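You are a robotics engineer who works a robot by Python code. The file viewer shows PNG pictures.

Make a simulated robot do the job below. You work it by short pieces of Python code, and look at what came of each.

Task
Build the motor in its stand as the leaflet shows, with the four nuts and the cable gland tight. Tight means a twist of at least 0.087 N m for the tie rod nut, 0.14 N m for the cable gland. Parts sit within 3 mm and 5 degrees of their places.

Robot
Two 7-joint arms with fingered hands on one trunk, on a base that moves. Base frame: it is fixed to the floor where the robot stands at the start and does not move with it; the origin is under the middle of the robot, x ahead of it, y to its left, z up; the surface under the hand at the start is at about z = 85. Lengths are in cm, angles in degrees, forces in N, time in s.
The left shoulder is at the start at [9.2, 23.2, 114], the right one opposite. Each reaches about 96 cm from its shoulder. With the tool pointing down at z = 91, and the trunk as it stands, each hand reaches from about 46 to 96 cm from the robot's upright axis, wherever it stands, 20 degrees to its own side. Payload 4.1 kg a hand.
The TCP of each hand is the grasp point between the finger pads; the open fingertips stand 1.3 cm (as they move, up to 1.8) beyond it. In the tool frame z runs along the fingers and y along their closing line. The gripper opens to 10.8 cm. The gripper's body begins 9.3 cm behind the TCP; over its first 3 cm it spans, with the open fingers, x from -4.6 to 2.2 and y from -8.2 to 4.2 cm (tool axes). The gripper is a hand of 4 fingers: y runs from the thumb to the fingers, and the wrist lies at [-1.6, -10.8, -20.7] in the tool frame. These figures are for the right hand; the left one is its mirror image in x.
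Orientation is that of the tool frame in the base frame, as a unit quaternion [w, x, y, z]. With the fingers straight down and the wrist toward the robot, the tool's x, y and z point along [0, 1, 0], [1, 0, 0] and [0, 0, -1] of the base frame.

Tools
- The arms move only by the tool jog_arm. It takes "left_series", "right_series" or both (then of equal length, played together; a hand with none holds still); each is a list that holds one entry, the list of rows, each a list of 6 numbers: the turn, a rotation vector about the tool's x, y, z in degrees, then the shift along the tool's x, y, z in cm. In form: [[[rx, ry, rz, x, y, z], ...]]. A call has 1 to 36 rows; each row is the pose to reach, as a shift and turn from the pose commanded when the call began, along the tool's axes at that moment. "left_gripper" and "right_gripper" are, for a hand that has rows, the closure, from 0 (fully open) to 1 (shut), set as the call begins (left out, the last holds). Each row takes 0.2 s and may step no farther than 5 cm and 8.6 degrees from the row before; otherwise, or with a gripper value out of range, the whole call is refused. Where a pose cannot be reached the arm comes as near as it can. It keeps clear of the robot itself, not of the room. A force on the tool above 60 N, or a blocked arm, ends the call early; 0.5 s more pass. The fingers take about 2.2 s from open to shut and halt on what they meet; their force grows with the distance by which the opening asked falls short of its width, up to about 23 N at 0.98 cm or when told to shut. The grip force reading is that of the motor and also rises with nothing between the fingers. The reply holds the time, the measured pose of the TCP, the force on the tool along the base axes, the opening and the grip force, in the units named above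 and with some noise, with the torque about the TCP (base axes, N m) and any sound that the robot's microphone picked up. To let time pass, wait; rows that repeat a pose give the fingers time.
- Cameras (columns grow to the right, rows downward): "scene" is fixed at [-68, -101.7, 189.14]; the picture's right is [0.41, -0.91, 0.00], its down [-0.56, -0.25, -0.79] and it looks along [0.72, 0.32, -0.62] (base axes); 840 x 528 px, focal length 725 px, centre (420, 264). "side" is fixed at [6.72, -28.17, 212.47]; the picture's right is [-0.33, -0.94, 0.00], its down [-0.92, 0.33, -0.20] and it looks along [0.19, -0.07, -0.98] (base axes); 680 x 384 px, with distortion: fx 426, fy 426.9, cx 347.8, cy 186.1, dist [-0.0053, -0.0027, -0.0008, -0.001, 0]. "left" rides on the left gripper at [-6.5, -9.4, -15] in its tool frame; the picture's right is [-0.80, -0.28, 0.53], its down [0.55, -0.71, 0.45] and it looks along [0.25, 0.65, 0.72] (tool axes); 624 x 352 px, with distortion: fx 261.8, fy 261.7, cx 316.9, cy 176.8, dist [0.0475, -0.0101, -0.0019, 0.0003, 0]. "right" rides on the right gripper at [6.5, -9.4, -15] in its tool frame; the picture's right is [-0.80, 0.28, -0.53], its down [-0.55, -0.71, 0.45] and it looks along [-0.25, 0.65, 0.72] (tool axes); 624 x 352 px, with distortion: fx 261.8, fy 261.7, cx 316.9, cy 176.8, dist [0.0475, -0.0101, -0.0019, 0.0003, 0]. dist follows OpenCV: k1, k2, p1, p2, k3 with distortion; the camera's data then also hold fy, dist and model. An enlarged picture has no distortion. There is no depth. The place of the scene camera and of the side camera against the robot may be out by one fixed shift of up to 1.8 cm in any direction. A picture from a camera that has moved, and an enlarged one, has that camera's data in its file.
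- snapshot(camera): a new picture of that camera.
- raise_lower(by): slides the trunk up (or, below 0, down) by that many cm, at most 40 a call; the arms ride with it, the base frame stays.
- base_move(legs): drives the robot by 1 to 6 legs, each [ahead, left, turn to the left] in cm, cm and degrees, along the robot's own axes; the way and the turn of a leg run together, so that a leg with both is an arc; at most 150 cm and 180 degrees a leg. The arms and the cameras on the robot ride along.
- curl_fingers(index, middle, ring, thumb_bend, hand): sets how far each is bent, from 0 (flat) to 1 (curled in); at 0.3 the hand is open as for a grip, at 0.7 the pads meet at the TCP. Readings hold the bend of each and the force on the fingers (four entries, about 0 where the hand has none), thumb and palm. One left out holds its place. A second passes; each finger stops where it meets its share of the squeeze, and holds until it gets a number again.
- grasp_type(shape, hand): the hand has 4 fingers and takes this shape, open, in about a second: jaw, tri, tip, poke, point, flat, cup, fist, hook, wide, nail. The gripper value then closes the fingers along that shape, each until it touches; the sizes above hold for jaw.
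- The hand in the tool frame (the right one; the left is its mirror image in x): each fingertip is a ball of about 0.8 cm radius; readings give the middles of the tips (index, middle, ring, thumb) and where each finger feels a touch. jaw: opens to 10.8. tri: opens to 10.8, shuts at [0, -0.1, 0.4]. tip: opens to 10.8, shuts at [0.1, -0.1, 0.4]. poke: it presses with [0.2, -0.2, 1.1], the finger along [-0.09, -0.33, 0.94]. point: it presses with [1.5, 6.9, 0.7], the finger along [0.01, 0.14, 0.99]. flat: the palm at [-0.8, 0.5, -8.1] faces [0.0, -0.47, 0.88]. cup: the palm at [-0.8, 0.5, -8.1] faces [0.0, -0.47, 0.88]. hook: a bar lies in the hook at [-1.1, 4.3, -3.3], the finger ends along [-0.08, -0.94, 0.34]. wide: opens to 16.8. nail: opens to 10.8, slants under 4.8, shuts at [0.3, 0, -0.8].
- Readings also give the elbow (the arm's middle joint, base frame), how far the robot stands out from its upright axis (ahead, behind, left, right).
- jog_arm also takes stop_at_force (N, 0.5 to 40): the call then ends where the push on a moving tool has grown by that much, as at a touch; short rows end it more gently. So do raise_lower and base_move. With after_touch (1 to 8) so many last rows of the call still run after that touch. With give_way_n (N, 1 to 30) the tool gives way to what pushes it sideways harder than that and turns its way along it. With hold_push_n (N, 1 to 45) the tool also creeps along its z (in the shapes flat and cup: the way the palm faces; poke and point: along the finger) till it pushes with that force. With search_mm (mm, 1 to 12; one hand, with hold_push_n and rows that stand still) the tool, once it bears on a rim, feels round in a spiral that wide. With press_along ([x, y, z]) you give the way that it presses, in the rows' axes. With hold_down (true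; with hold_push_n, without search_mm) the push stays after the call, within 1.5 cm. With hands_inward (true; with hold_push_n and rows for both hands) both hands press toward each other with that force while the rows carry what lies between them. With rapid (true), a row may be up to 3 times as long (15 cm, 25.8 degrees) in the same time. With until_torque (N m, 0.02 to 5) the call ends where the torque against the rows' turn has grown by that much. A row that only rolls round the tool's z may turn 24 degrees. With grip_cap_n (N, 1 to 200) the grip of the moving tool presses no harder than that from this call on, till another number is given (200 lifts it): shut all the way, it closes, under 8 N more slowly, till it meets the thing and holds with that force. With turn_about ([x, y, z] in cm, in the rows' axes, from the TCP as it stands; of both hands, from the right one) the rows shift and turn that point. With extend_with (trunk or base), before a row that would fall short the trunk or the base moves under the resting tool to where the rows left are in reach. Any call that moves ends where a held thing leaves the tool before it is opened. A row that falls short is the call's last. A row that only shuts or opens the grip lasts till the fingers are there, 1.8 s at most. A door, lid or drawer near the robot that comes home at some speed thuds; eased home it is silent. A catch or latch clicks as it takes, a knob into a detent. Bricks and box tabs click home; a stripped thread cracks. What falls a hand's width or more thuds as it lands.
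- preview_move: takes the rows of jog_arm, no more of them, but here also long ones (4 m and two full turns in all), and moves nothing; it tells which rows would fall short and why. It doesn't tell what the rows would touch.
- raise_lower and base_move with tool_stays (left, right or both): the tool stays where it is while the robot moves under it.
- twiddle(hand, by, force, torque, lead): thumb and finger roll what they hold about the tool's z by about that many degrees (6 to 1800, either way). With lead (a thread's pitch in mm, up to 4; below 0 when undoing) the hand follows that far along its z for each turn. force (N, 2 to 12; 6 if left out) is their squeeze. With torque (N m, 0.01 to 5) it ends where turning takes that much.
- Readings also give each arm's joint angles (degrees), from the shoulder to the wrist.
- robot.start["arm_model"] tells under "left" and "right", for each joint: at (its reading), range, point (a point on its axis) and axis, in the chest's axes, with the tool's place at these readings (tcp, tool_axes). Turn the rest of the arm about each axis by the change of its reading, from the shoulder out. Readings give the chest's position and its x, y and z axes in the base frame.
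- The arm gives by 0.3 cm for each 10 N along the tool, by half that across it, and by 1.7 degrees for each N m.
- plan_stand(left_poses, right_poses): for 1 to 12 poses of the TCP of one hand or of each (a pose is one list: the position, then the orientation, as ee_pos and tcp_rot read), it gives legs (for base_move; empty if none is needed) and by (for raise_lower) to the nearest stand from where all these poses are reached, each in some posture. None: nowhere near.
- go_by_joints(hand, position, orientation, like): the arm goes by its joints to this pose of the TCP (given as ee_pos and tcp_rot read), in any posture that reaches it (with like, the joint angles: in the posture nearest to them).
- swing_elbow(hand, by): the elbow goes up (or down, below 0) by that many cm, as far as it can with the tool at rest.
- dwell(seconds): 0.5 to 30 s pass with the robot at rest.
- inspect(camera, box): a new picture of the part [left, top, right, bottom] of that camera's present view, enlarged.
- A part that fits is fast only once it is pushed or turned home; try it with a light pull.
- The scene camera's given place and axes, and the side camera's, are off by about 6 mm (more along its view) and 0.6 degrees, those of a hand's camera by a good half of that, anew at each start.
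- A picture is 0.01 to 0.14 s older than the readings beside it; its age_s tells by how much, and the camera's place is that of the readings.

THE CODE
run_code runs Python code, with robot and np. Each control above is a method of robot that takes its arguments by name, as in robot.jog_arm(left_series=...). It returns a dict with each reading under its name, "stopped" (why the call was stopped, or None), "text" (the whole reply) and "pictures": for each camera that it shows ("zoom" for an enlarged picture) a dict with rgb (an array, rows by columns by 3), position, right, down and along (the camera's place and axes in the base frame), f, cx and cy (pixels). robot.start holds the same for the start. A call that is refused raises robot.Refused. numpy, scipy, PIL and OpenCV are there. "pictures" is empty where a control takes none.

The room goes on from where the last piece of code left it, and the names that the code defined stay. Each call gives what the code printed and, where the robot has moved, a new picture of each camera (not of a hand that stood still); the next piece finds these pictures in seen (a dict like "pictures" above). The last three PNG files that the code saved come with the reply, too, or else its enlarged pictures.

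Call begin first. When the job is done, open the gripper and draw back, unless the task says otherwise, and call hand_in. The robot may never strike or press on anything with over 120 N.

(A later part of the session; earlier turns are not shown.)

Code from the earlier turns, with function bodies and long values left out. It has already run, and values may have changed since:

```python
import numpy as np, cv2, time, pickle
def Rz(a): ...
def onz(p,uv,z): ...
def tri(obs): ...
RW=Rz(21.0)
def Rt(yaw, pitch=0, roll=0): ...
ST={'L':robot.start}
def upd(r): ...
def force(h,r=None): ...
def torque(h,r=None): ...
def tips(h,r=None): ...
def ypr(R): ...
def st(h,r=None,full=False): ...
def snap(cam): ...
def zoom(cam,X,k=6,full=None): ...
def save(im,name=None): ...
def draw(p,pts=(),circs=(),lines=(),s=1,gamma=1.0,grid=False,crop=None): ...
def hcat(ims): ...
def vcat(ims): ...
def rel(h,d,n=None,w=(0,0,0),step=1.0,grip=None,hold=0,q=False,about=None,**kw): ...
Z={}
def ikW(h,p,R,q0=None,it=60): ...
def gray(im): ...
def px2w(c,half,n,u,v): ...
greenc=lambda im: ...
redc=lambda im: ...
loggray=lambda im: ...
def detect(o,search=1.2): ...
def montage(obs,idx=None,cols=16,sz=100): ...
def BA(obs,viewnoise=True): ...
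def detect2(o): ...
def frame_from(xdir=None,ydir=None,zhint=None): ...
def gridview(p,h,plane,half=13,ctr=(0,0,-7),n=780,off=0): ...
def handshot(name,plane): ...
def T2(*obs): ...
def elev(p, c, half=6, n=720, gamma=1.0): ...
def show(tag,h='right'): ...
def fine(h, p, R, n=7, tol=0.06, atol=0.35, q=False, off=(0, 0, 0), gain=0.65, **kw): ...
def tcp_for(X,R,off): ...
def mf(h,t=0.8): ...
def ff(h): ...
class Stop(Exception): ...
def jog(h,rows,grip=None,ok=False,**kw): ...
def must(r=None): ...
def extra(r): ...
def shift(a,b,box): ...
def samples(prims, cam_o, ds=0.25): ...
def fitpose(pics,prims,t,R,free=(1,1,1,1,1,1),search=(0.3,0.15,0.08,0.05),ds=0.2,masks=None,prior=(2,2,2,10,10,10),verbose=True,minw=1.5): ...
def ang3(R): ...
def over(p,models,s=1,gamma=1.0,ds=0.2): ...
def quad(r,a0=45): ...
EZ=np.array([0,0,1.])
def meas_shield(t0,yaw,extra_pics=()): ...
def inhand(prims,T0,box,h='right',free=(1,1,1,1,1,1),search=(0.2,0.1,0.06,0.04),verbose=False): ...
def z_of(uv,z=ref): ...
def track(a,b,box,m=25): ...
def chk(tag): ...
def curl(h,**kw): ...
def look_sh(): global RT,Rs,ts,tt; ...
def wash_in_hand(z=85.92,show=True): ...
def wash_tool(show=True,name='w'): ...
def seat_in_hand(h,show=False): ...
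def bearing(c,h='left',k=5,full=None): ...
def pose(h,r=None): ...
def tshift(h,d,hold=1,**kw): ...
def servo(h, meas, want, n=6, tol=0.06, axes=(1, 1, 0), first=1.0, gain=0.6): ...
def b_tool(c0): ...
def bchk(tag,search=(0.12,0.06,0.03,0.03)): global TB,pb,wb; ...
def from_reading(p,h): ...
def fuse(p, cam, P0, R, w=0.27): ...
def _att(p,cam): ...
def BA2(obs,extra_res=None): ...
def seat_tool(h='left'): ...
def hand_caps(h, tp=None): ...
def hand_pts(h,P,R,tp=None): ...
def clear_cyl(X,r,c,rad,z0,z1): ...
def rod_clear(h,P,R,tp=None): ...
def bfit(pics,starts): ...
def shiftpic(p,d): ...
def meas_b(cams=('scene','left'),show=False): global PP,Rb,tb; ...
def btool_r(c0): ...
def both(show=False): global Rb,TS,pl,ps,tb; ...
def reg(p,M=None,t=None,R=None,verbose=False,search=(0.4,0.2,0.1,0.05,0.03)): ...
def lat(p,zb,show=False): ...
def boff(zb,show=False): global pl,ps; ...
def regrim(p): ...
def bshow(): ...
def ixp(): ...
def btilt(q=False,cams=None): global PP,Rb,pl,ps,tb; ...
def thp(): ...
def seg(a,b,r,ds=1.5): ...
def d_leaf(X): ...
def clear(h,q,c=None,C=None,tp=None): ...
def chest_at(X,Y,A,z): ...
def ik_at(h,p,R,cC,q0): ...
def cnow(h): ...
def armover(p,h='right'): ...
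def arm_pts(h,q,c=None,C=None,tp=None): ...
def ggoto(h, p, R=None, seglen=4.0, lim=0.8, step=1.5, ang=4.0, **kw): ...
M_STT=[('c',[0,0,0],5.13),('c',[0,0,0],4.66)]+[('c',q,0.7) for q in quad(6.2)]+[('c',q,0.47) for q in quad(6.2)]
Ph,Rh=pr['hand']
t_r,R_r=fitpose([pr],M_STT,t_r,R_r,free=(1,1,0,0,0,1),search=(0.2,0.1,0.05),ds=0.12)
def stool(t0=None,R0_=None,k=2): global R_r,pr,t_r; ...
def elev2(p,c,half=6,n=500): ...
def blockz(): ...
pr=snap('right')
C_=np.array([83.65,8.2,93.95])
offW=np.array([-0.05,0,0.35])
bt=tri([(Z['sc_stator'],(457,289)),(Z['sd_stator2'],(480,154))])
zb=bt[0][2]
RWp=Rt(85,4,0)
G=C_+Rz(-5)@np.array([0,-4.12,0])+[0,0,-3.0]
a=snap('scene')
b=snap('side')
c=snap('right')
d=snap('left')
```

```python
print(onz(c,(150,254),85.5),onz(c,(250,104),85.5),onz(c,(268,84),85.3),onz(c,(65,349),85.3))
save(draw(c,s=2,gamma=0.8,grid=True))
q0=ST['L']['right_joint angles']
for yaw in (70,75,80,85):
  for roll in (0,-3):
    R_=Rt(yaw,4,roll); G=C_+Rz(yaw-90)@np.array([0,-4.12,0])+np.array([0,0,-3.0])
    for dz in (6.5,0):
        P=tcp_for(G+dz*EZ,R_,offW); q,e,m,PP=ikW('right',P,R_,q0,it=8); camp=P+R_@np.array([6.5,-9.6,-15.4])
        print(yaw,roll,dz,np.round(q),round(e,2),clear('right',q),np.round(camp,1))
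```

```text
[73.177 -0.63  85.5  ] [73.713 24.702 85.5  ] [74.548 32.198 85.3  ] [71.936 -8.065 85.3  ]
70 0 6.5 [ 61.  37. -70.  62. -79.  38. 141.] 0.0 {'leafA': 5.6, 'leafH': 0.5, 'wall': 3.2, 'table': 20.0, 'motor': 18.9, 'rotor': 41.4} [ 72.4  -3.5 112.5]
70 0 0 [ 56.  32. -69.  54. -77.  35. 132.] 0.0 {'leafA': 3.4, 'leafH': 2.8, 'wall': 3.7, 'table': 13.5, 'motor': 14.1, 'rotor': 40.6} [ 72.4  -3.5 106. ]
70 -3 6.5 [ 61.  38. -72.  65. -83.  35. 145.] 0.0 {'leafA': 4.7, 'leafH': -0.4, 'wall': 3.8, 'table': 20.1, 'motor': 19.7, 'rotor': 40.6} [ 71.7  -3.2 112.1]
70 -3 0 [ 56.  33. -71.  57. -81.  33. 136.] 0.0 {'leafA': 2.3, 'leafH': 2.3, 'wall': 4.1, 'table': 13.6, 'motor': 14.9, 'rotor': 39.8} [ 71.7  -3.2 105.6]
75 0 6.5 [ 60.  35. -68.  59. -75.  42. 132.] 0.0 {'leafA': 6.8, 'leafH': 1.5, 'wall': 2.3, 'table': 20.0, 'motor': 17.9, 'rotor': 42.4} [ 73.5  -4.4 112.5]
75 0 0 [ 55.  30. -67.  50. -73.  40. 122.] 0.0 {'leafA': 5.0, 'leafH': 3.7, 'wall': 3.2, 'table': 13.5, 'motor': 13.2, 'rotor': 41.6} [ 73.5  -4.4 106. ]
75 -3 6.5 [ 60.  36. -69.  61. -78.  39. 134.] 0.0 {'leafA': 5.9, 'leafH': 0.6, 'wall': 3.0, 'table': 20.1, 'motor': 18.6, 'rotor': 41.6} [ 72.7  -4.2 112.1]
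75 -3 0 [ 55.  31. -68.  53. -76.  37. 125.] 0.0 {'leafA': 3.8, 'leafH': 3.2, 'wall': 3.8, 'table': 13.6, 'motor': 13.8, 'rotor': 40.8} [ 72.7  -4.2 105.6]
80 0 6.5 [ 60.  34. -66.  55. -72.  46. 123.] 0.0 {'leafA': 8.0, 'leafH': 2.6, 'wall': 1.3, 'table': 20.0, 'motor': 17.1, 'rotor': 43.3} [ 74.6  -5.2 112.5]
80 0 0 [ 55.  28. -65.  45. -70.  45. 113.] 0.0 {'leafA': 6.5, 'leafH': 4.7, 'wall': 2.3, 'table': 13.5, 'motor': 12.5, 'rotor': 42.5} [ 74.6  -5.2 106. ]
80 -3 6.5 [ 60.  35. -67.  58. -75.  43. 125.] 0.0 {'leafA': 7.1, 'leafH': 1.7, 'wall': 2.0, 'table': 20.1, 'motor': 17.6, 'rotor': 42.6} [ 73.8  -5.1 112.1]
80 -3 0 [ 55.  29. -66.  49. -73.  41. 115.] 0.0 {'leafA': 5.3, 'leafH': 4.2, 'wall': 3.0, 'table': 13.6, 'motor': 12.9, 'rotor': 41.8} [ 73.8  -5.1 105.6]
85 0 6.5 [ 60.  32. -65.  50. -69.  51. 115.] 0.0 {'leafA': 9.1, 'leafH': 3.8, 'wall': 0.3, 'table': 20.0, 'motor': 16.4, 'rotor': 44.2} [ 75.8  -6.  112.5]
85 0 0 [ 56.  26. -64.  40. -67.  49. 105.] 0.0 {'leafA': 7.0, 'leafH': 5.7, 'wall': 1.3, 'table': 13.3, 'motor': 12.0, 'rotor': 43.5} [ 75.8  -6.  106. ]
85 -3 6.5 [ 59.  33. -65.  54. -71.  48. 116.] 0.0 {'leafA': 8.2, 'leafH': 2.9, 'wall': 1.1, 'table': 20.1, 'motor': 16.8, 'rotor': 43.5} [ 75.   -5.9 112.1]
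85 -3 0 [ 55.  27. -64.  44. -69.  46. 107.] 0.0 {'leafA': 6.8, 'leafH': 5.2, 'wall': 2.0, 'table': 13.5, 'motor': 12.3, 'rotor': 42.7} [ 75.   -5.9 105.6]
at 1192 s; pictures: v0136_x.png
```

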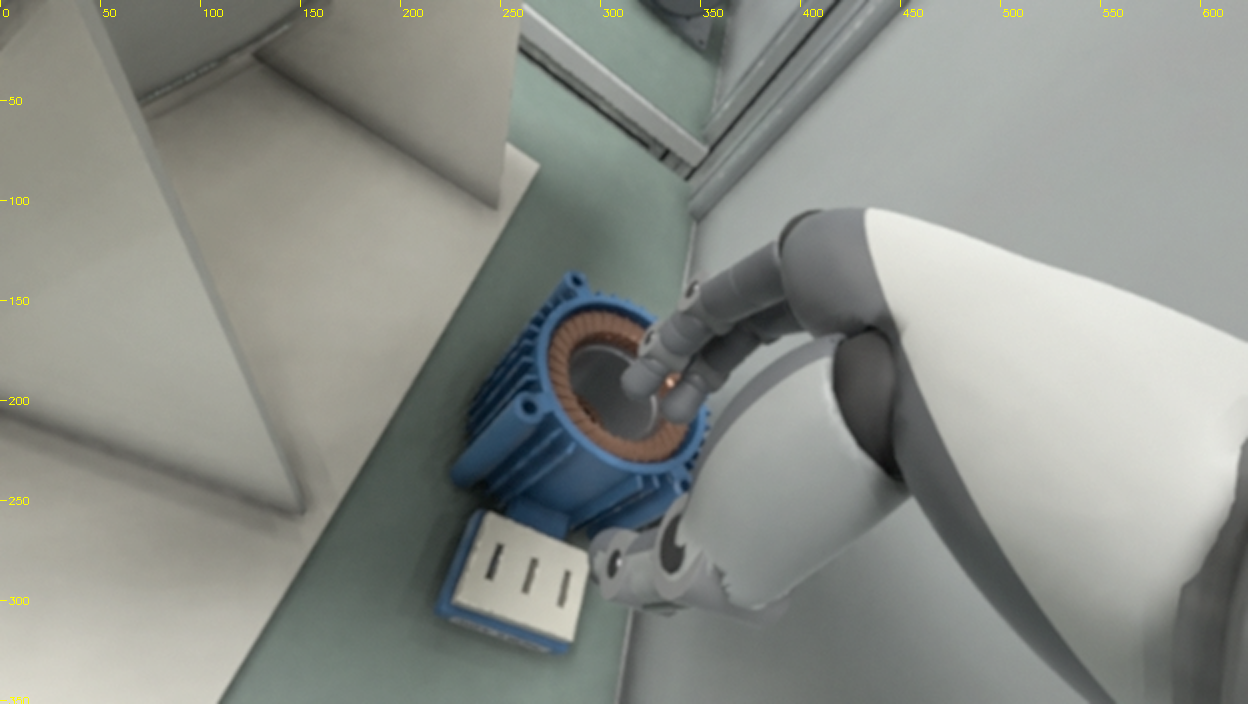

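```python
RWp=Rt(80,4,0); G=C_+Rz(-10)@np.array([0,-4.12,0])+np.array([0,0,-3.0])
ggoto('right',tcp_for(G+5.5*EZ,RWp,offW),RWp,seglen=2.0)
fine('right',G+5.5*EZ,RWp,off=offW)
print(tips('right'))
p=snap('right'); t_r=C_.copy(); R_r=Rz(-0.4)
print(stool(), t_r, ang3(R_r))
tp=tips('right'); print('tip radii',np.hypot(tp[:,0]-t_r[0],tp[:,1]-t_r[1]))
save(over(pr,[(M_STT,t_r,R_r)],s=1.5))
```

```text
R p [82.92  4.01 96.74] ypr [80.1  4.4  0.3] F [-0.9  1.4 -0.2] T [-0.01  0.01  0.  ] w 5.1 g 0.0 stop: None
right {'leafA': 7.7, 'leafH': 2.5, 'wall': 1.5, 'table': 19.1, 'motor': 16.4, 'rotor': 43.1} elb [ 58.5 -31.5 123.2]
fine 7 err [ 0.02 -0.06  0.03] R p [82.9   4.07 96.83] ypr [80.1  4.1 -0.2] F [-0.8  0.3 -0.5] T [0.01 0.01 0.03] w 5.1 g 0.0 stop: None
[[ 82.566   7.457  96.651]
 [ 84.497   7.126  96.708]
 [ 85.358   2.566 102.788]
 [ 82.635   0.742  96.323]]
[-0.03   3.948  3.246] [83.611  8.248 93.903] [-0.026  1.537 -0.819]
tip radii [1.311 1.429 5.944 7.569]
at 1198 s; pictures: scene, right, side, v0137_x.png
```

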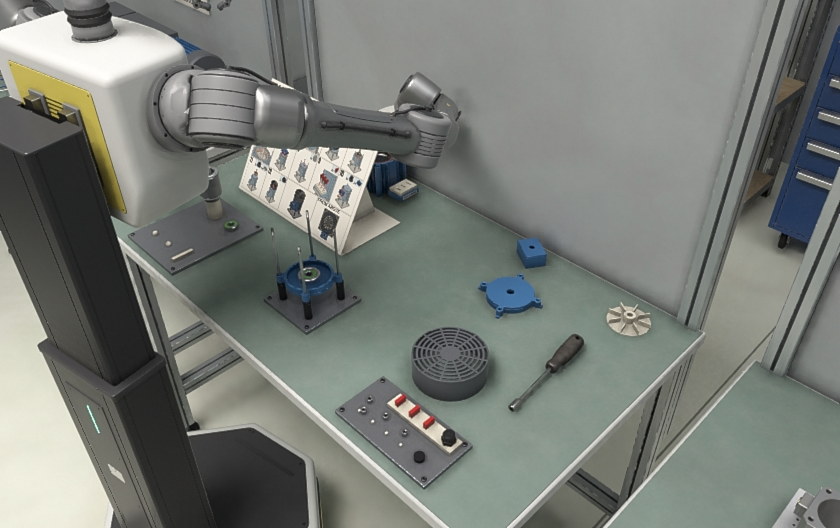

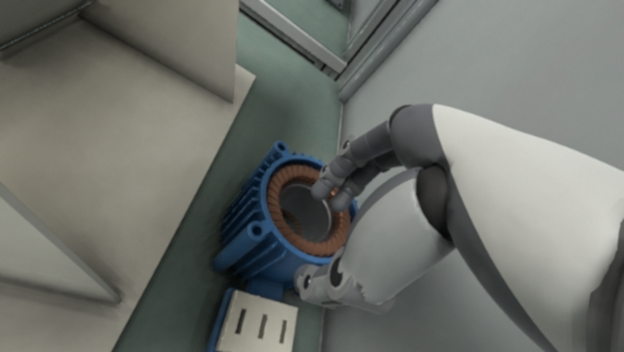

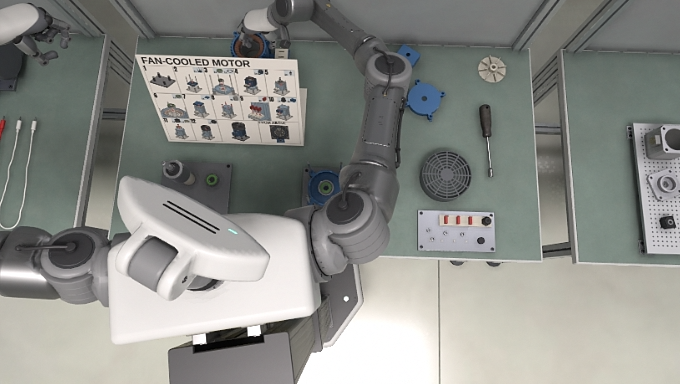

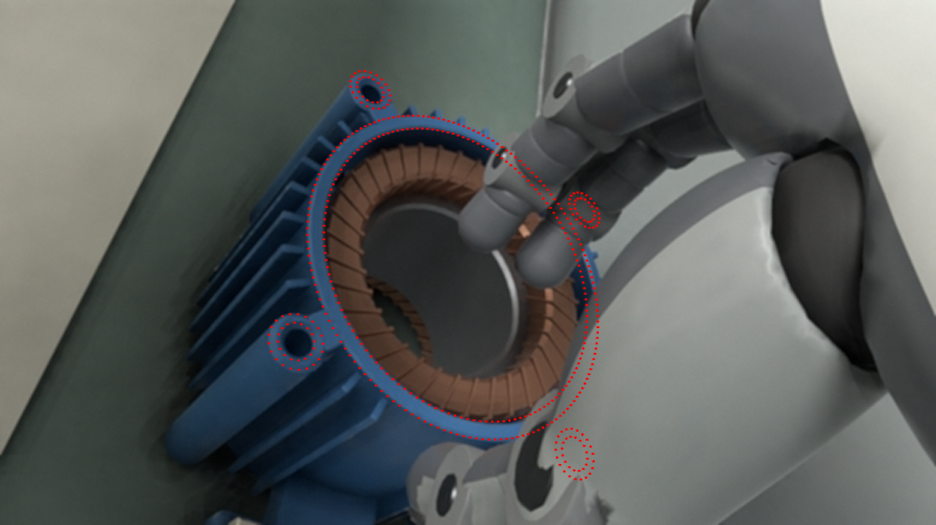

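```python
r=rel('right',[0,0,-5.5],n=11,stop_at_force=4); cnow('right'); ff('right')
if not r['stopped']:
    r=jog('right',[[0]*6]*8,grip=0.72,grip_cap_n=8); st('right',full=True); print(extra(r))
    print(stool(), t_r)
    save(over(pr,[(M_STT,t_r,R_r)],s=1.5))
```

```text
R p [82.72  4.22 91.22] ypr [80.1  3.9  0. ] F [-0.5  0.9  0.2] T [-0.01 -0.01 -0.03] w 5.1 g 0.1 stop: None
right {'leafA': 6.3, 'leafH': 4.4, 'wall': 2.3, 'table': 13.7, 'motor': 12.6, 'rotor': 42.1} elb [ 58.  -29.3 120. ]
  tips [[0.91, 3.26, 0.41], [-1.05, 3.27, 0.36], [-2.7, -0.63, -6.01], [-0.31, -3.35, 0.27]] ff [0.0, 0.0, 0.0, 0.1, 0.0, 0.0] w 5.1 g 0.1
R p [82.99  4.06 91.28] ypr [80.1  3.9  0. ] F [ 1.   0.5 -0.2] T [ 0.01  0.   -0.02] w 2.86 g 0.1 stop: stopped in row 8 (right hand): the held thing left the tool; the commanded pose is now the measured one
right_touch: [[1.18, 1.74, 0.38], -, -, -] | stopped in row 8 (right hand): the held thing left the tool; the commanded pose is now the measured one
Traceback (most recent call last):
  File "code172", line 3, in <module>
    r=jog('right',[[0]*6]*8,grip=0.72,grip_cap_n=8); st('right',full=True); print(extra(r))
Stop: stopped in row 8 (right hand): the held thing left the tool; the commanded pose is now the measured one
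at 1204 s; pictures: scene, right, side
```

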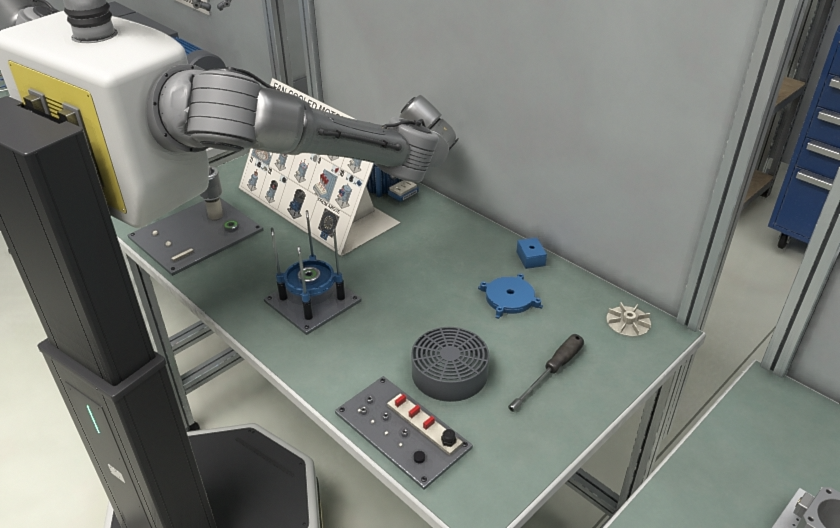

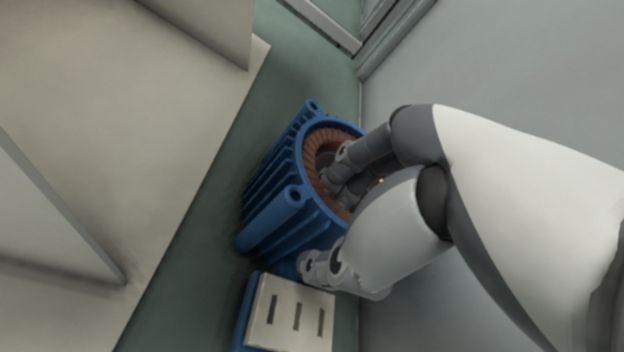

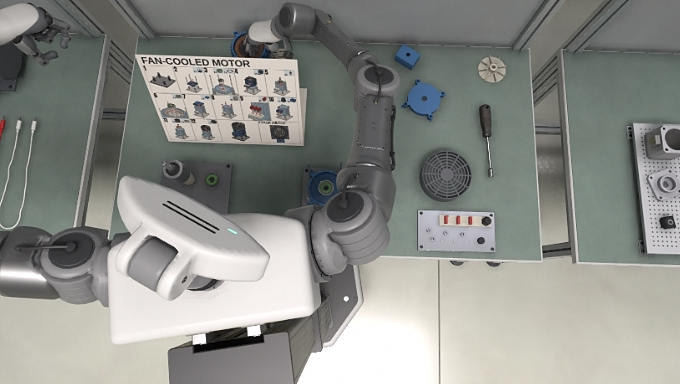

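```python
r=jog('right',[[0]*6]*8,grip=1.0,grip_cap_n=200,ok=True); st('right',full=True); print(extra(r))
for i in range(3):
    f=mf('right',0.6); ff('right'); print(f)
print(stool(), t_r)
```

```text
R p [82.98  4.06 91.24] ypr [80.1  3.8 -0. ] F [3.1 0.8 0.6] T [-0.03  0.02  0.01] w 2.41 g 23.0 stop: None
   tips [[0.86, 2.1, 0.34], [-0.99, 2.02, 0.4], [-2.69, -0.52, -7.07], [-0.15, -1.94, 0.31]] ff [11.6, 10.8, 0.1, 0.0, 22.1, 0.0] bend [0.6, 0.61, 1.0, 0.61] q [55.7, 28.1, -65.8, 46.1, -70.2, 44.1, 114.2] elb [ 57.6 -29.1 120.1]
right_touch: [[1.12, 1.67, 0.48], [-1.08, 1.56, 0.39], -, [-0.06, -1.47, 0.34]]
  tips [[0.86, 2.1, 0.34], [-0.99, 2.02, 0.4], [-2.69, -0.52, -7.07], [-0.15, -1.94, 0.31]] ff [11.4, 10.7, 0.1, 0.1, 21.6, 0.0] w 2.43 g 23.9
[ 2.865 -0.293 -0.19 ]
  tips [[0.86, 2.1, 0.34], [-0.94, 2.13, 0.36], [-2.69, -0.52, -7.07], [-0.15, -1.94, 0.31]] ff [10.3, 10.8, 0.1, 0.0, 21.2, 0.0] w 2.39 g 23.3
[ 2.782 -0.635 -0.1  ]
  tips [[0.86, 2.1, 0.34], [-0.94, 2.13, 0.36], [-2.69, -0.52, -7.07], [-0.15, -1.94, 0.31]] ff [10.2, 10.7, 0.0, 0.0, 21.3, 0.0] w 2.38 g 23.3
[ 2.629 -0.876 -0.1  ]
[-0.021  4.362 -2.497] [83.603  8.201 94.038]
at 1209 s; pictures: scene, right, side, 3077_zoom.png
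```

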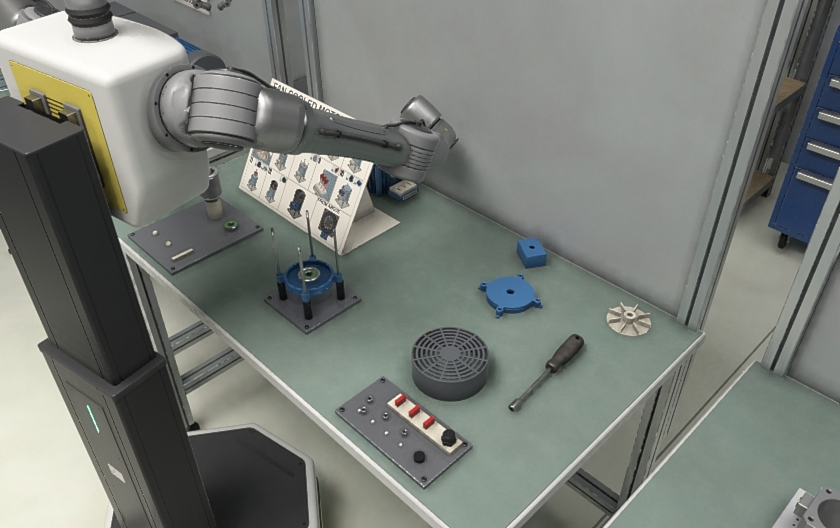

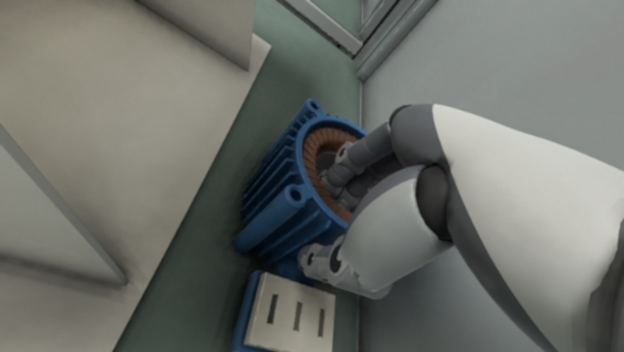

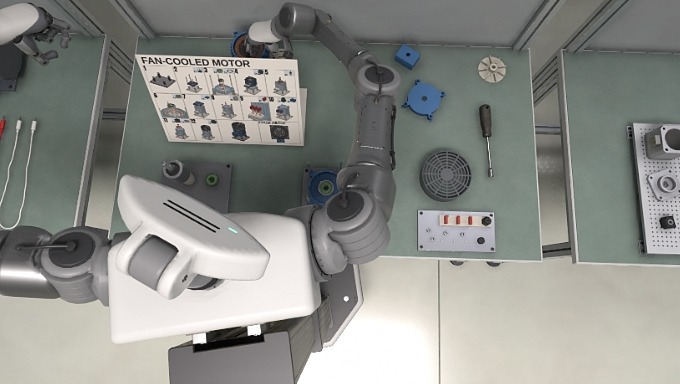

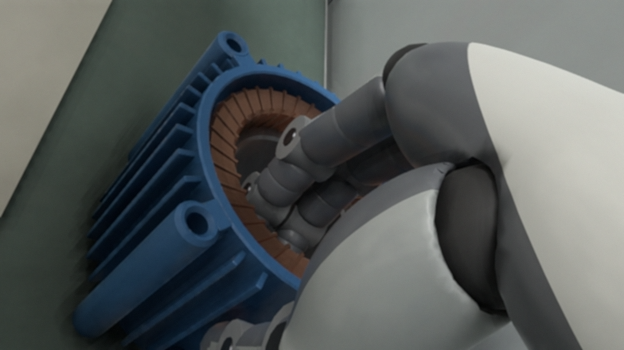

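```python
s0=stool(); z0=pose('right')[0][2]
for i in range(8):
    r=rel('right',[0,0,0.12],n=1,hold=2,q=True)
    f=RW@np.array(r['right_mean force']) if 'right_mean force' in r else force('right')
    s=stool(); print(i,'dz',round(pose('right')[0][2]-z0,2),'F',np.round(f,1),'slip',np.round(s-s0,2),'tilt',np.round(ang3(R_r),1),'ff',r['right_finger forces'],'t',r['clock'])
    if f[2]<-17: break
for i in range(3):
    f=mf('right',1.5); s=stool(); print('F',np.round(f,1),'slip',np.round(s-s0,2),'tilt',np.round(ang3(R_r),1),ST['L']['right_finger forces'],ST['L']['clock'])
ff('right')
```

```text
0 dz 0.03 F [ 2.8 -0.3 -2. ] slip [-0.    0.01  0.03] tilt [-0.4  0.4 -0.4] ff [10.2, 10.5, 0.0, 0.0, 20.4, 0.1] t 1210.2
1 dz 0.03 F [ 1.1  0.7 -3.4] slip [ 0.03 -0.05 -0.02] tilt [-0.4  0.2 -0.2] ff [11.5, 10.5, 0.0, 0.0, 20.6, 0.0] t 1211.3
2 dz 0.05 F [ 2.8  1.9 -6.2] slip [ 0.03 -0.04 -0.01] tilt [-0.4  0.2 -0.3] ff [11.8, 10.8, 0.0, 0.1, 19.2, 0.0] t 1212.4
3 dz 0.07 F [ 0.3  1.6 -9. ] slip [ 0.06 -0.1  -0.04] tilt [-0.4  0.1 -0.1] ff [10.8, 10.7, 0.1, 0.0, 19.2, 0.1] t 1213.5
4 dz -0.01 F [  1.1  -0.6 -11.1] slip [ 0.05 -0.15 -0.01] tilt [-0.4 -0.1  0. ] ff [10.1, 10.0, 0.0, 0.0, 20.0, 0.1] t 1214.6
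5 dz 0.24 F [  1.2  -1.1 -14.6] slip [ 0.1  -0.39 -0.07] tilt [-0.6 -0.5  0.5] ff [10.8, 9.7, 0.0, 0.1, 19.4, 0.0] t 1215.7
6 dz 0.36 F [  1.5   0.6 -15.5] slip [ 0.12 -0.52 -0.17] tilt [-0.8 -1.   1. ] ff [10.8, 10.4, 0.1, 0.0, 19.4, 0.0] t 1216.8
7 dz 0.49 F [  1.7   1.6 -15.3] slip [ 0.13 -0.6  -0.08] tilt [-0.9 -1.3  1.2] ff [11.1, 10.7, 0.1, 0.1, 18.3, 0.0] t 1217.9
F [  1.4   1.9 -14.2] slip [ 0.13 -0.53  0.01] tilt [-0.9 -0.9  1. ] [11.3, 9.6, 0.0, 0.1, 17.4, 0.0] 1219.4
F [  2.    1.8 -13.8] slip [ 0.14 -0.47  0.11] tilt [-0.8 -0.7  0.8] [10.9, 9.4, 0.0, 0.0, 17.6, 0.0] 1220.9
F [  1.9   1.7 -13.9] slip [ 0.13 -0.45  0.14] tilt [-0.8 -0.5  0.7] [10.9, 9.5, 0.0, 0.1, 17.7, 0.1] 1222.4
  tips [[0.95, 2.07, 0.37], [-0.8, 2.07, 0.51], [-2.69, -0.52, -7.07], [-0.06, -2.0, 0.29]] ff [10.9, 9.5, 0.0, 0.1, 17.7, 0.1] w 2.25 g 23.1
at 1222 s; pictures: scene, right, side, 3107_zoom.png, 3110_zoom.png, 3113_zoom.png
```

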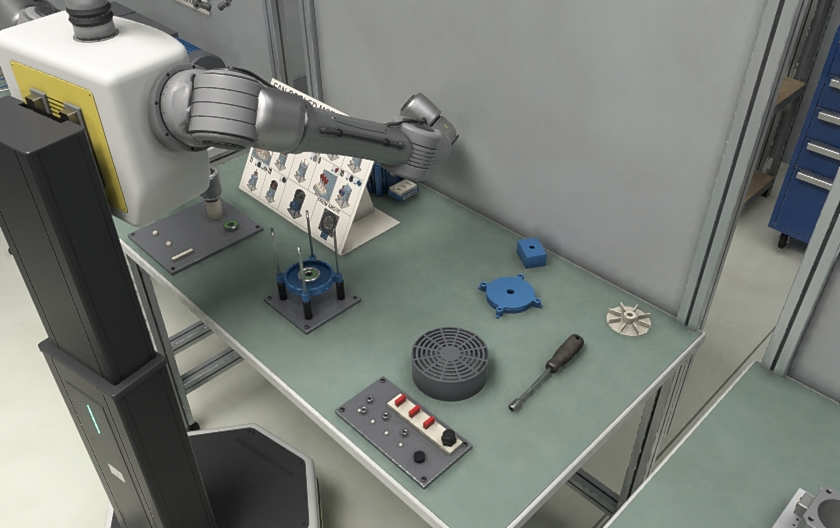

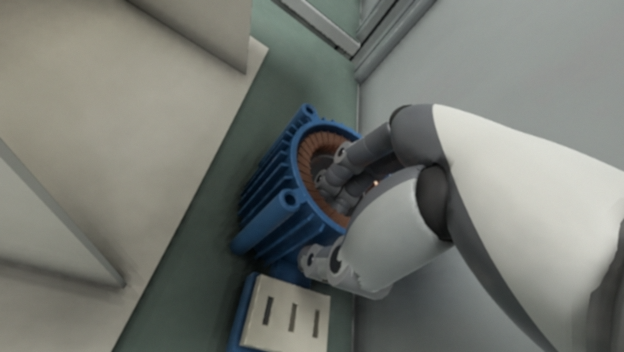

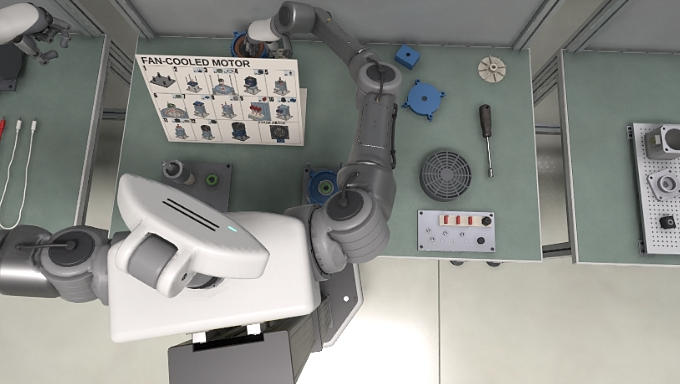

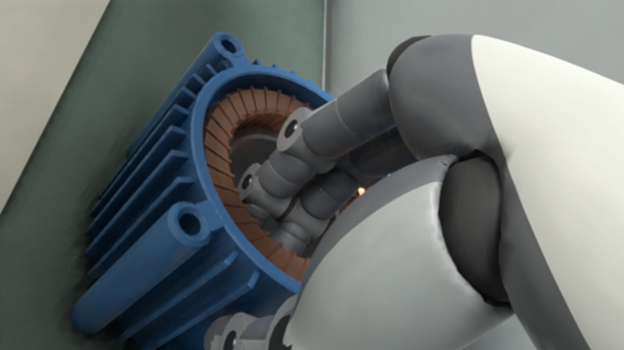

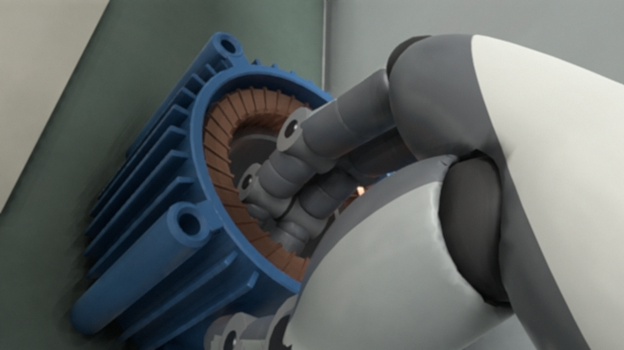

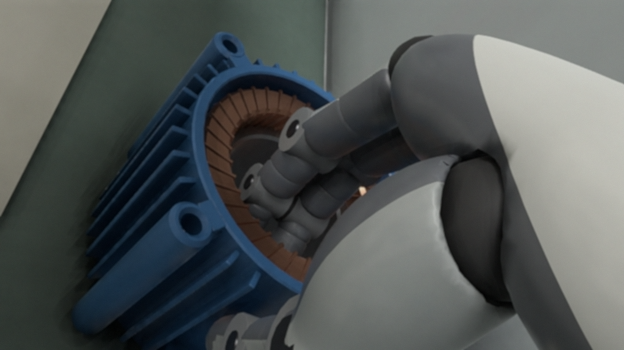

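```python
Fs=[];Ts=[]
for i in range(8):
    r=upd(robot.dwell(seconds=0.5)); Fs.append(RW@np.array(r['right_mean force'])); Ts.append(torque('right'))
Fm=np.mean(Fs,0);Tm=np.mean(Ts,0); print(Fm,Tm); s=stool(); print(s-s0,ang3(R_r),t_r)
P,R=pose('right')
for rp in (5.15,5.65):
    piv=np.array([t_r[0],t_r[1]+rp,85.15]); M=-(Tm*100+np.cross(P-piv,Fm)); print(rp,'moment on stator',M,'W(e=0.25)',-M[0]/(rp+0.25))
for i in range(4):
    r=rel('right',[0,0,-0.12],n=1,hold=2,q=True); print(np.round(RW@np.array(r['right_mean force']),1))
print(stool()-s0,ang3(R_r),t_r); ff('right')
```

```text
[  1.616   2.131 -13.515] [-0.057  0.005 -0.037]
[ 0.099 -0.379  0.225] [-0.721 -0.384  0.525] [83.43   7.907 94.349]
5.15 moment on stator [-101.128   -4.268   -9.618] W(e=0.25) 18.727471411460563
5.65 moment on stator [-107.886   -4.268  -10.426] W(e=0.25) 18.28573654608255
[  1.3   0.2 -11.2]
[ 3.2 -0.1 -9.1]
[ 2.   1.4 -7. ]
[ 3.1  0.7 -4.7]
[ 0.078 -0.367  0.223] [-0.751 -0.271  0.403] [83.471  7.973 94.297]
  tips [[0.95, 2.07, 0.37], [-0.9, 2.0, 0.4], [-2.69, -0.52, -7.07], [-0.11, -2.11, 0.35]] ff [11.6, 10.4, 0.1, 0.1, 19.5, 0.1] w 2.27 g 23.2
at 1231 s; pictures: scene, side, 3124_zoom.png, 3130_zoom.png
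```

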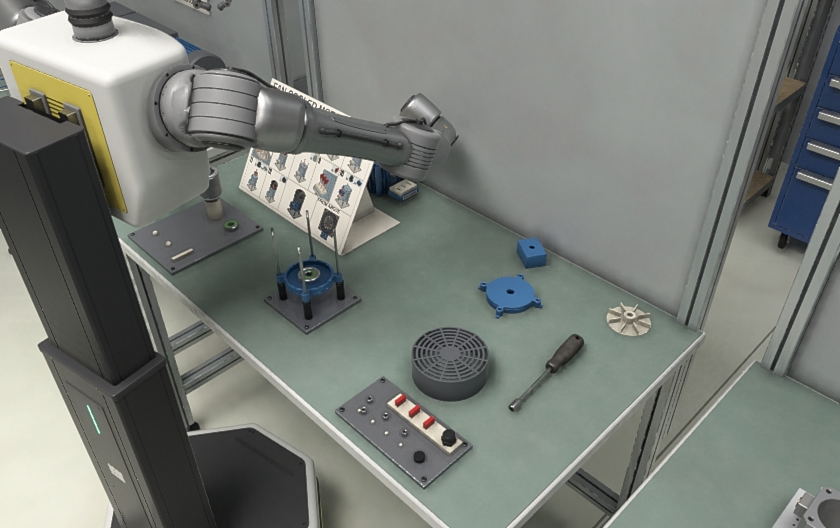

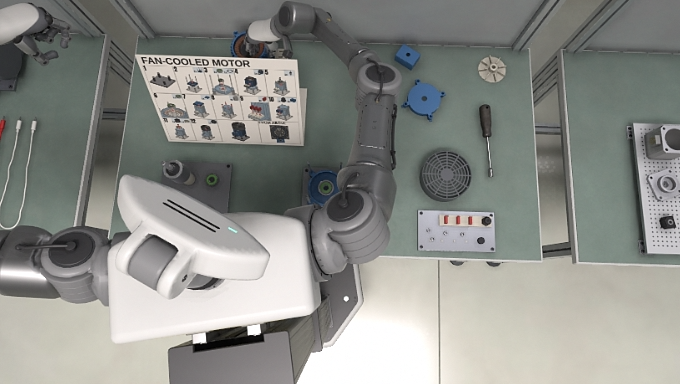

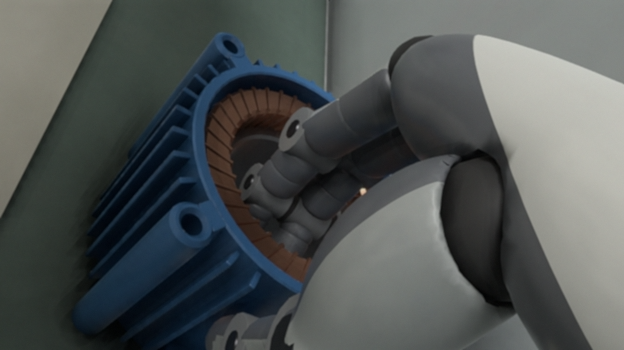

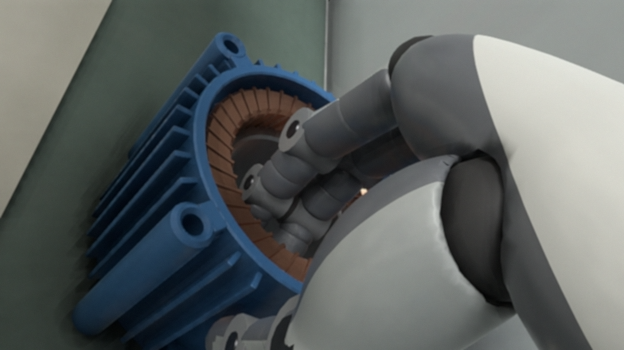

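```python
def rep(h,tag=''):
    r=ST['L']; p,R=pose(h); f=RW@np.array(r[h+'_mean force']) if h+'_mean force' in r else force(h)
    print(tag,h[0].upper(),np.round(p,2),np.round(ypr(R),1),'F',np.round(force(h),1),'T',np.round(torque(h),2),'ff',r[h+'_finger forces'],'w',r[h+'_gripper_width'],'t',r['clock'],r['stopped'] or '')
for i in range(4):
    r=rel('right',[0,-0.5,0],n=2,q=True); rep('right')
for i in range(2):
    r=rel('right',[0,-2,0],n=4,q=True); rep('right'); ff('right')
t_r=t_r+np.array([0,-5.6,0]); s=stool(); print(s,s-s0,ang3(R_r),t_r); cnow('right')
```

```text
R [82.79  4.15 91.66] [80.1  4.1 -0.2] F [ 4.2  7.6 -5.2] T [-0.06 -0.03 -0.05] ff [13.7, 13.0, 0.0, 0.0, 16.9, 0.1] w 2.4 t 1231.8 
 R [82.75  3.87 91.68] [80.1  4.4 -0.1] F [ 3.6 12.5 -5.6] T [ 0.01 -0.05 -0.09] ff [15.1, 13.8, 0.0, 0.0, 14.7, 0.0] w 2.52 t 1232.7 
 R [82.74  3.18 91.69] [80.1  4.4  0. ] F [ 2.  11.8 -6.5] T [-0.01 -0.07 -0.01] ff [14.2, 15.3, 0.0, 0.0, 15.0, 0.0] w 2.52 t 1233.6 
 R [82.83  2.7  91.8 ] [80.3  4.3 -0. ] F [ 1.1 12.2 -5.9] T [0.01 0.   0.05] ff [13.4, 15.5, 0.0, 0.0, 14.8, 0.0] w 2.53 t 1234.5 
 R [82.75  0.86 91.86] [80.5  4.3 -0. ] F [-1.8 11.6 -3.3] T [-0.02  0.02  0.09] ff [14.1, 17.4, 0.1, 0.0, 16.2, 0.0] w 2.52 t 1235.8 
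  tips [[1.1, 2.29, 0.42], [-0.94, 2.29, 0.5], [-2.69, -0.52, -7.07], [-0.01, -1.77, 0.3]] ff [14.1, 17.4, 0.1, 0.0, 16.2, 0.0] w 2.52 g 22.7
 R [82.7  -1.29 91.79] [80.5  4.3  0.1] F [-0.5 13.1 -4.3] T [-0.04  0.    0.13] ff [14.4, 17.7, 0.0, 0.0, 15.3, 0.0] w 2.57 t 1237.1 
  tips [[1.1, 2.29, 0.42], [-0.88, 2.4, 0.45], [-2.69, -0.52, -7.07], [-0.01, -1.77, 0.3]] ff [14.4, 17.7, 0.0, 0.0, 15.3, 0.0] w 2.57 g 22.8
[ 0.056  3.366 -2.693] [ 0.078 -0.995 -0.191] [-0.613  0.144  2.288] [83.137  1.871 94.788]
right {'leafA': 6.7, 'leafH': 4.2, 'wall': 2.6, 'table': 14.3, 'motor': 14.7, 'rotor': 45.6} elb [ 57.1 -34.4 120.3]
at 1237 s; pictures: scene, right, side, 3139_zoom.png
```

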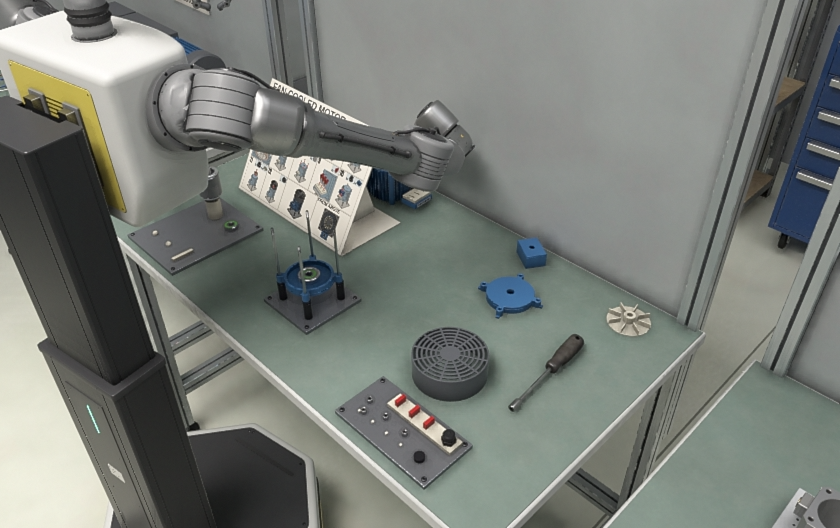

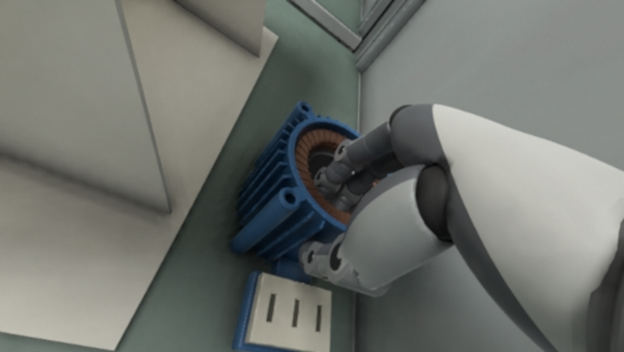

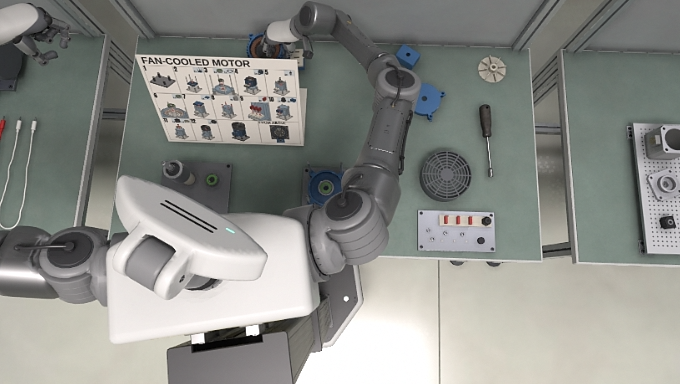

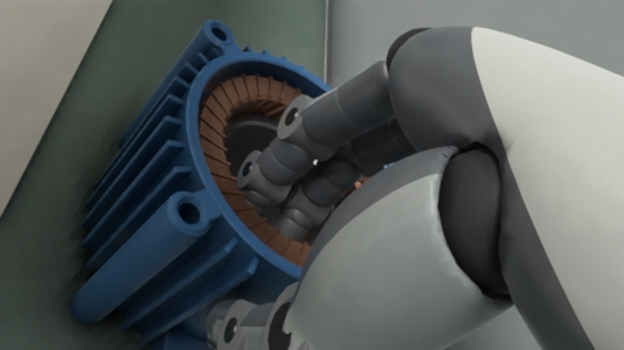

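```python
def stfit(h='right',t0=None,yaw=None,k=2,show=True,z=93.97):
    global t_r,R_r,pr
    t0=t_r.copy() if t0 is None else np.array(t0,float); t0[2]=z
    R0_=Rz(ang3(R_r)[0] if yaw is None else yaw)
    pr=zoom(h,t0,k); Ph,Rh=pr['hand']
    t_r,R_r=fitpose([pr],M_STT,t0,R0_,free=(1,1,0,0,0,1),search=(0.6,0.3,0.15,0.08,0.04),ds=0.12)
    if show: save(over(pr,[(M_STT,t_r,R_r)],s=1.5))
    return Rh.T@(t_r-Ph)
print(stfit(t0=[83.4,3.1,94]))
print(M_STT)
```

```text
fit t [83.13  3.21 93.97] yaw/tilt [0.25 0.   0.  ] inliers 248/751
[ 0.281  4.625 -1.779]
[('c', [0, 0, 0], 5.13), ('c', [0, 0, 0], 4.66), ('c', array([4.384, 4.384, 0.   ]), 0.7), ('c', array([-4.384,  4.384,  0.   ]), 0.7), ('c', array([-4.384, -4.384,  0.   ]), 0.7), ('c', array([ 4.384, -4.384,  0.   ]), 0.7), ('c', array([4.384, 4.384, 0.   ]), 0.47), ('c', array([-4.384,  4.384,  0.   ]), 0.47), ('c', array([-4.384, -4.384,  0.   ]), 0.47), ('c', array([ 4.384, -4.384,  0.   ]), 0.47)]
at 1237 s; pictures: v0138_x.png
```

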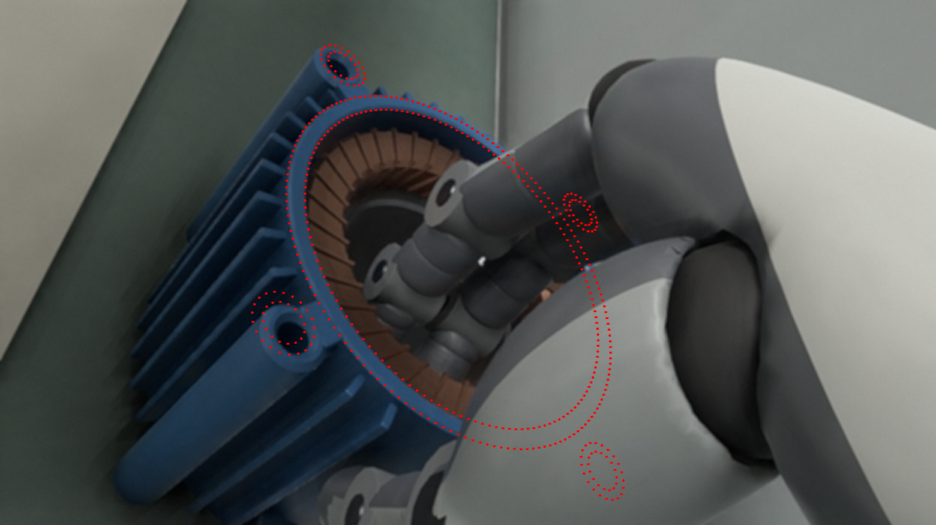

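```python
f=mf('right',0.5); rep('right')
r=curl('right',thumb_bend=0.8); f=mf('right',0.8); rep('right'); print(f)
r=rel('right',[0,-1.5,-0.1],n=3,q=True,ok=True); rep('right'); ff('right')
f=mf('right',1.0); rep('right')
```

```text
R [82.69 -1.28 91.8 ] [80.5  4.1  0.1] F [ 0.4 13.2 -4.3] T [-0.01  0.03  0.09] ff [14.1, 17.5, 0.0, 0.0, 15.8, 0.0] w 2.57 t 1237.6 
R p [82.7  -1.15 91.89] ypr [80.5  4.   0.1] F [-0.5 14.6 -2.1] T [-0.16  0.06  0.07] w 2.79 g 21.5 stop: None
  tips [[0.99, 2.19, 0.41], [-1.0, 2.28, 0.53], [-2.69, -0.52, -7.07], [-0.11, -1.97, 0.45]] ff [13.9, 16.0, 0.1, 0.0, 12.7, 0.0] w 2.79 g 21.5
   bend [0.59, 0.59, 1.0, 0.67] right_touch: [[1.3, 1.79, 0.43], [-1.01, 1.96, 0.56], -, [-0.01, -1.41, 0.69]]
 R [82.7  -1.14 91.88] [80.5  4.   0.1] F [-0.4 13.  -1.7] T [-0.2   0.04  0.07] ff [13.9, 15.9, 0.0, 0.0, 12.7, 0.0] w 2.79 t 1239.3 
[-0.354 14.678 -2.17 ]
 R [82.74 -2.53 91.89] [80.4  4.2 -0. ] F [ 0. 15. -2.] T [-0.11  0.02  0.08] ff [13.4, 16.2, 0.0, 0.1, 12.0, 0.0] w 2.79 t 1240.2 
  tips [[1.14, 2.17, 0.41], [-1.0, 2.28, 0.53], [-2.69, -0.52, -7.07], [-0.11, -1.97, 0.45]] ff [13.4, 16.2, 0.0, 0.1, 12.0, 0.0] w 2.79 g 21.1
 R [82.73 -2.56 91.89] [80.6  4.2 -0.1] F [ 0.2 16.3 -1. ] T [-0.06  0.03  0.06] ff [13.4, 16.3, 0.1, 0.0, 11.8, 0.0] w 2.79 t 1241.2
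at 1241 s; pictures: scene, right, side
```

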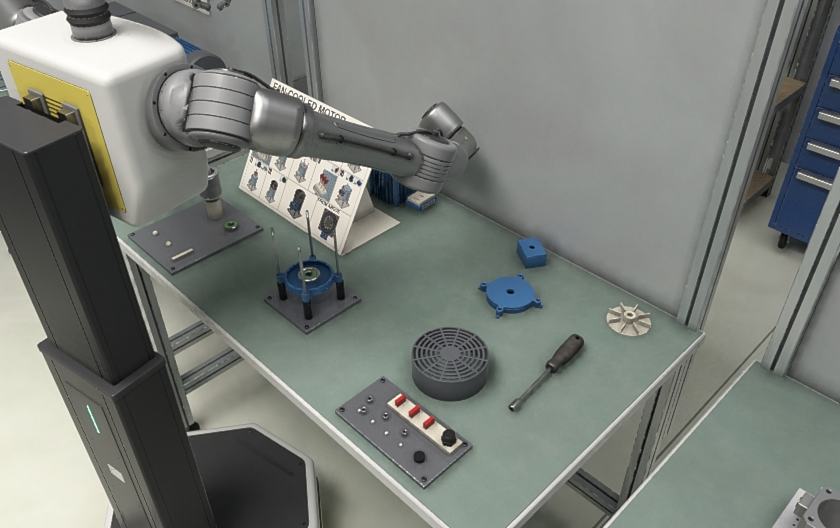

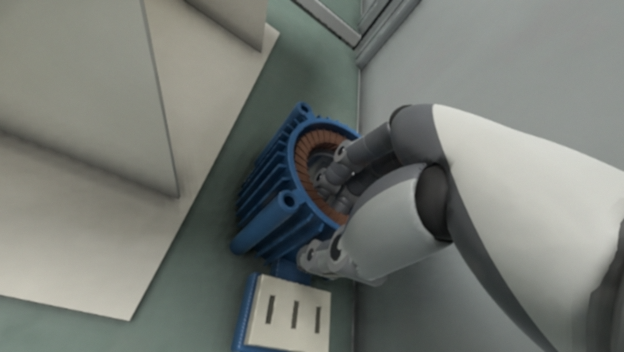

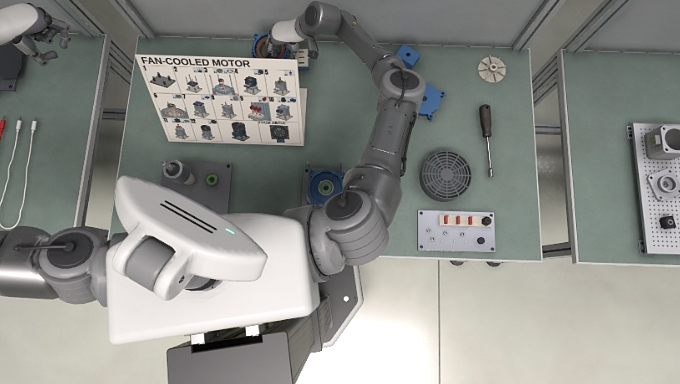

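```python
r=jog('right',[[0]*6]*3,grip=1.0,ok=True); rep('right')
for i in range(5):
    P,R=pose('right'); q,e,m,PP=ikW('right',P+[0,-4,0],R,it=6); o=clear('right',q)
    if min(o.values())<0.8: print('tight',o); break
    r=rel('right',[-0.15,-4,91.75-P[2]],n=6,q=True,ok=True); rep('right')
    if r['stopped']: break
cnow('right'); ff('right')
P,R=pose('right'); print(stfit(t0=P+R@np.array([0.2,4.6,-2])))
```

```text
R [82.81 -2.94 91.85] [80.5  4.4  0. ] F [-0.5  8.5 -1.8] T [0.05 0.02 0.22] ff [13.7, 16.7, 0.1, 0.0, 21.4, 0.1] w 1.91 t 1242.3 
 R [82.55 -6.67 91.94] [80.5  4.5 -0.1] F [-0.1 14.2 -0.3] T [ 0.16 -0.    0.12] ff [18.0, 19.9, 0.0, 0.1, 20.4, 0.0] w 2.06 t 1244.0 
 R [ 82.5  -10.48  91.92] [80.5  4.6 -0. ] F [ 0.6 16.   1.8] T [ 0.09 -0.03  0.09] ff [19.2, 20.8, 0.0, 0.0, 21.5, 0.0] w 2.1 t 1245.7 
 R [ 82.28 -14.59  91.87] [80.3  5.  -0.1] F [ 0.9 16.8  2.4] T [-0.07  0.02  0.08] ff [21.2, 21.9, 0.0, 0.0, 21.9, 0.1] w 2.49 t 1247.4 
 R [ 82.07 -18.45  91.84] [80.2  4.8 -0.1] F [ 1.3 18.2  4.3] T [0.05 0.04 0.03] ff [20.8, 21.0, 0.0, 0.0, 21.7, 0.0] w 2.55 t 1249.1 
 R [ 81.93 -22.04  91.81] [80.6  5.3 -0.1] F [ 1.7 21.1  3.7] T [ 0.19 -0.01  0.09] ff [22.1, 22.8, 0.0, 0.1, 19.0, 0.1] w 2.53 t 1250.8 
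right {'leafA': 20.1, 'leafH': 16.0, 'wall': 4.4, 'table': 13.6, 'motor': 20.8, 'rotor': 52.8} elb [ 51.2 -46.2 121.1]
  tips [[0.93, 3.47, 0.65], [-0.7, 3.67, 0.66], [-2.68, -0.42, -7.07], [0.16, -0.4, 0.1]] ff [22.1, 22.8, 0.0, 0.1, 19.0, 0.1] w 2.53 g 22.9
fit t [ 82.55 -17.2   93.97] yaw/tilt [-1.67  0.    0.  ] inliers 138/751
[ 0.152  5.012 -1.72 ]
at 1251 s; pictures: scene, right, side, v0139_x.png
```

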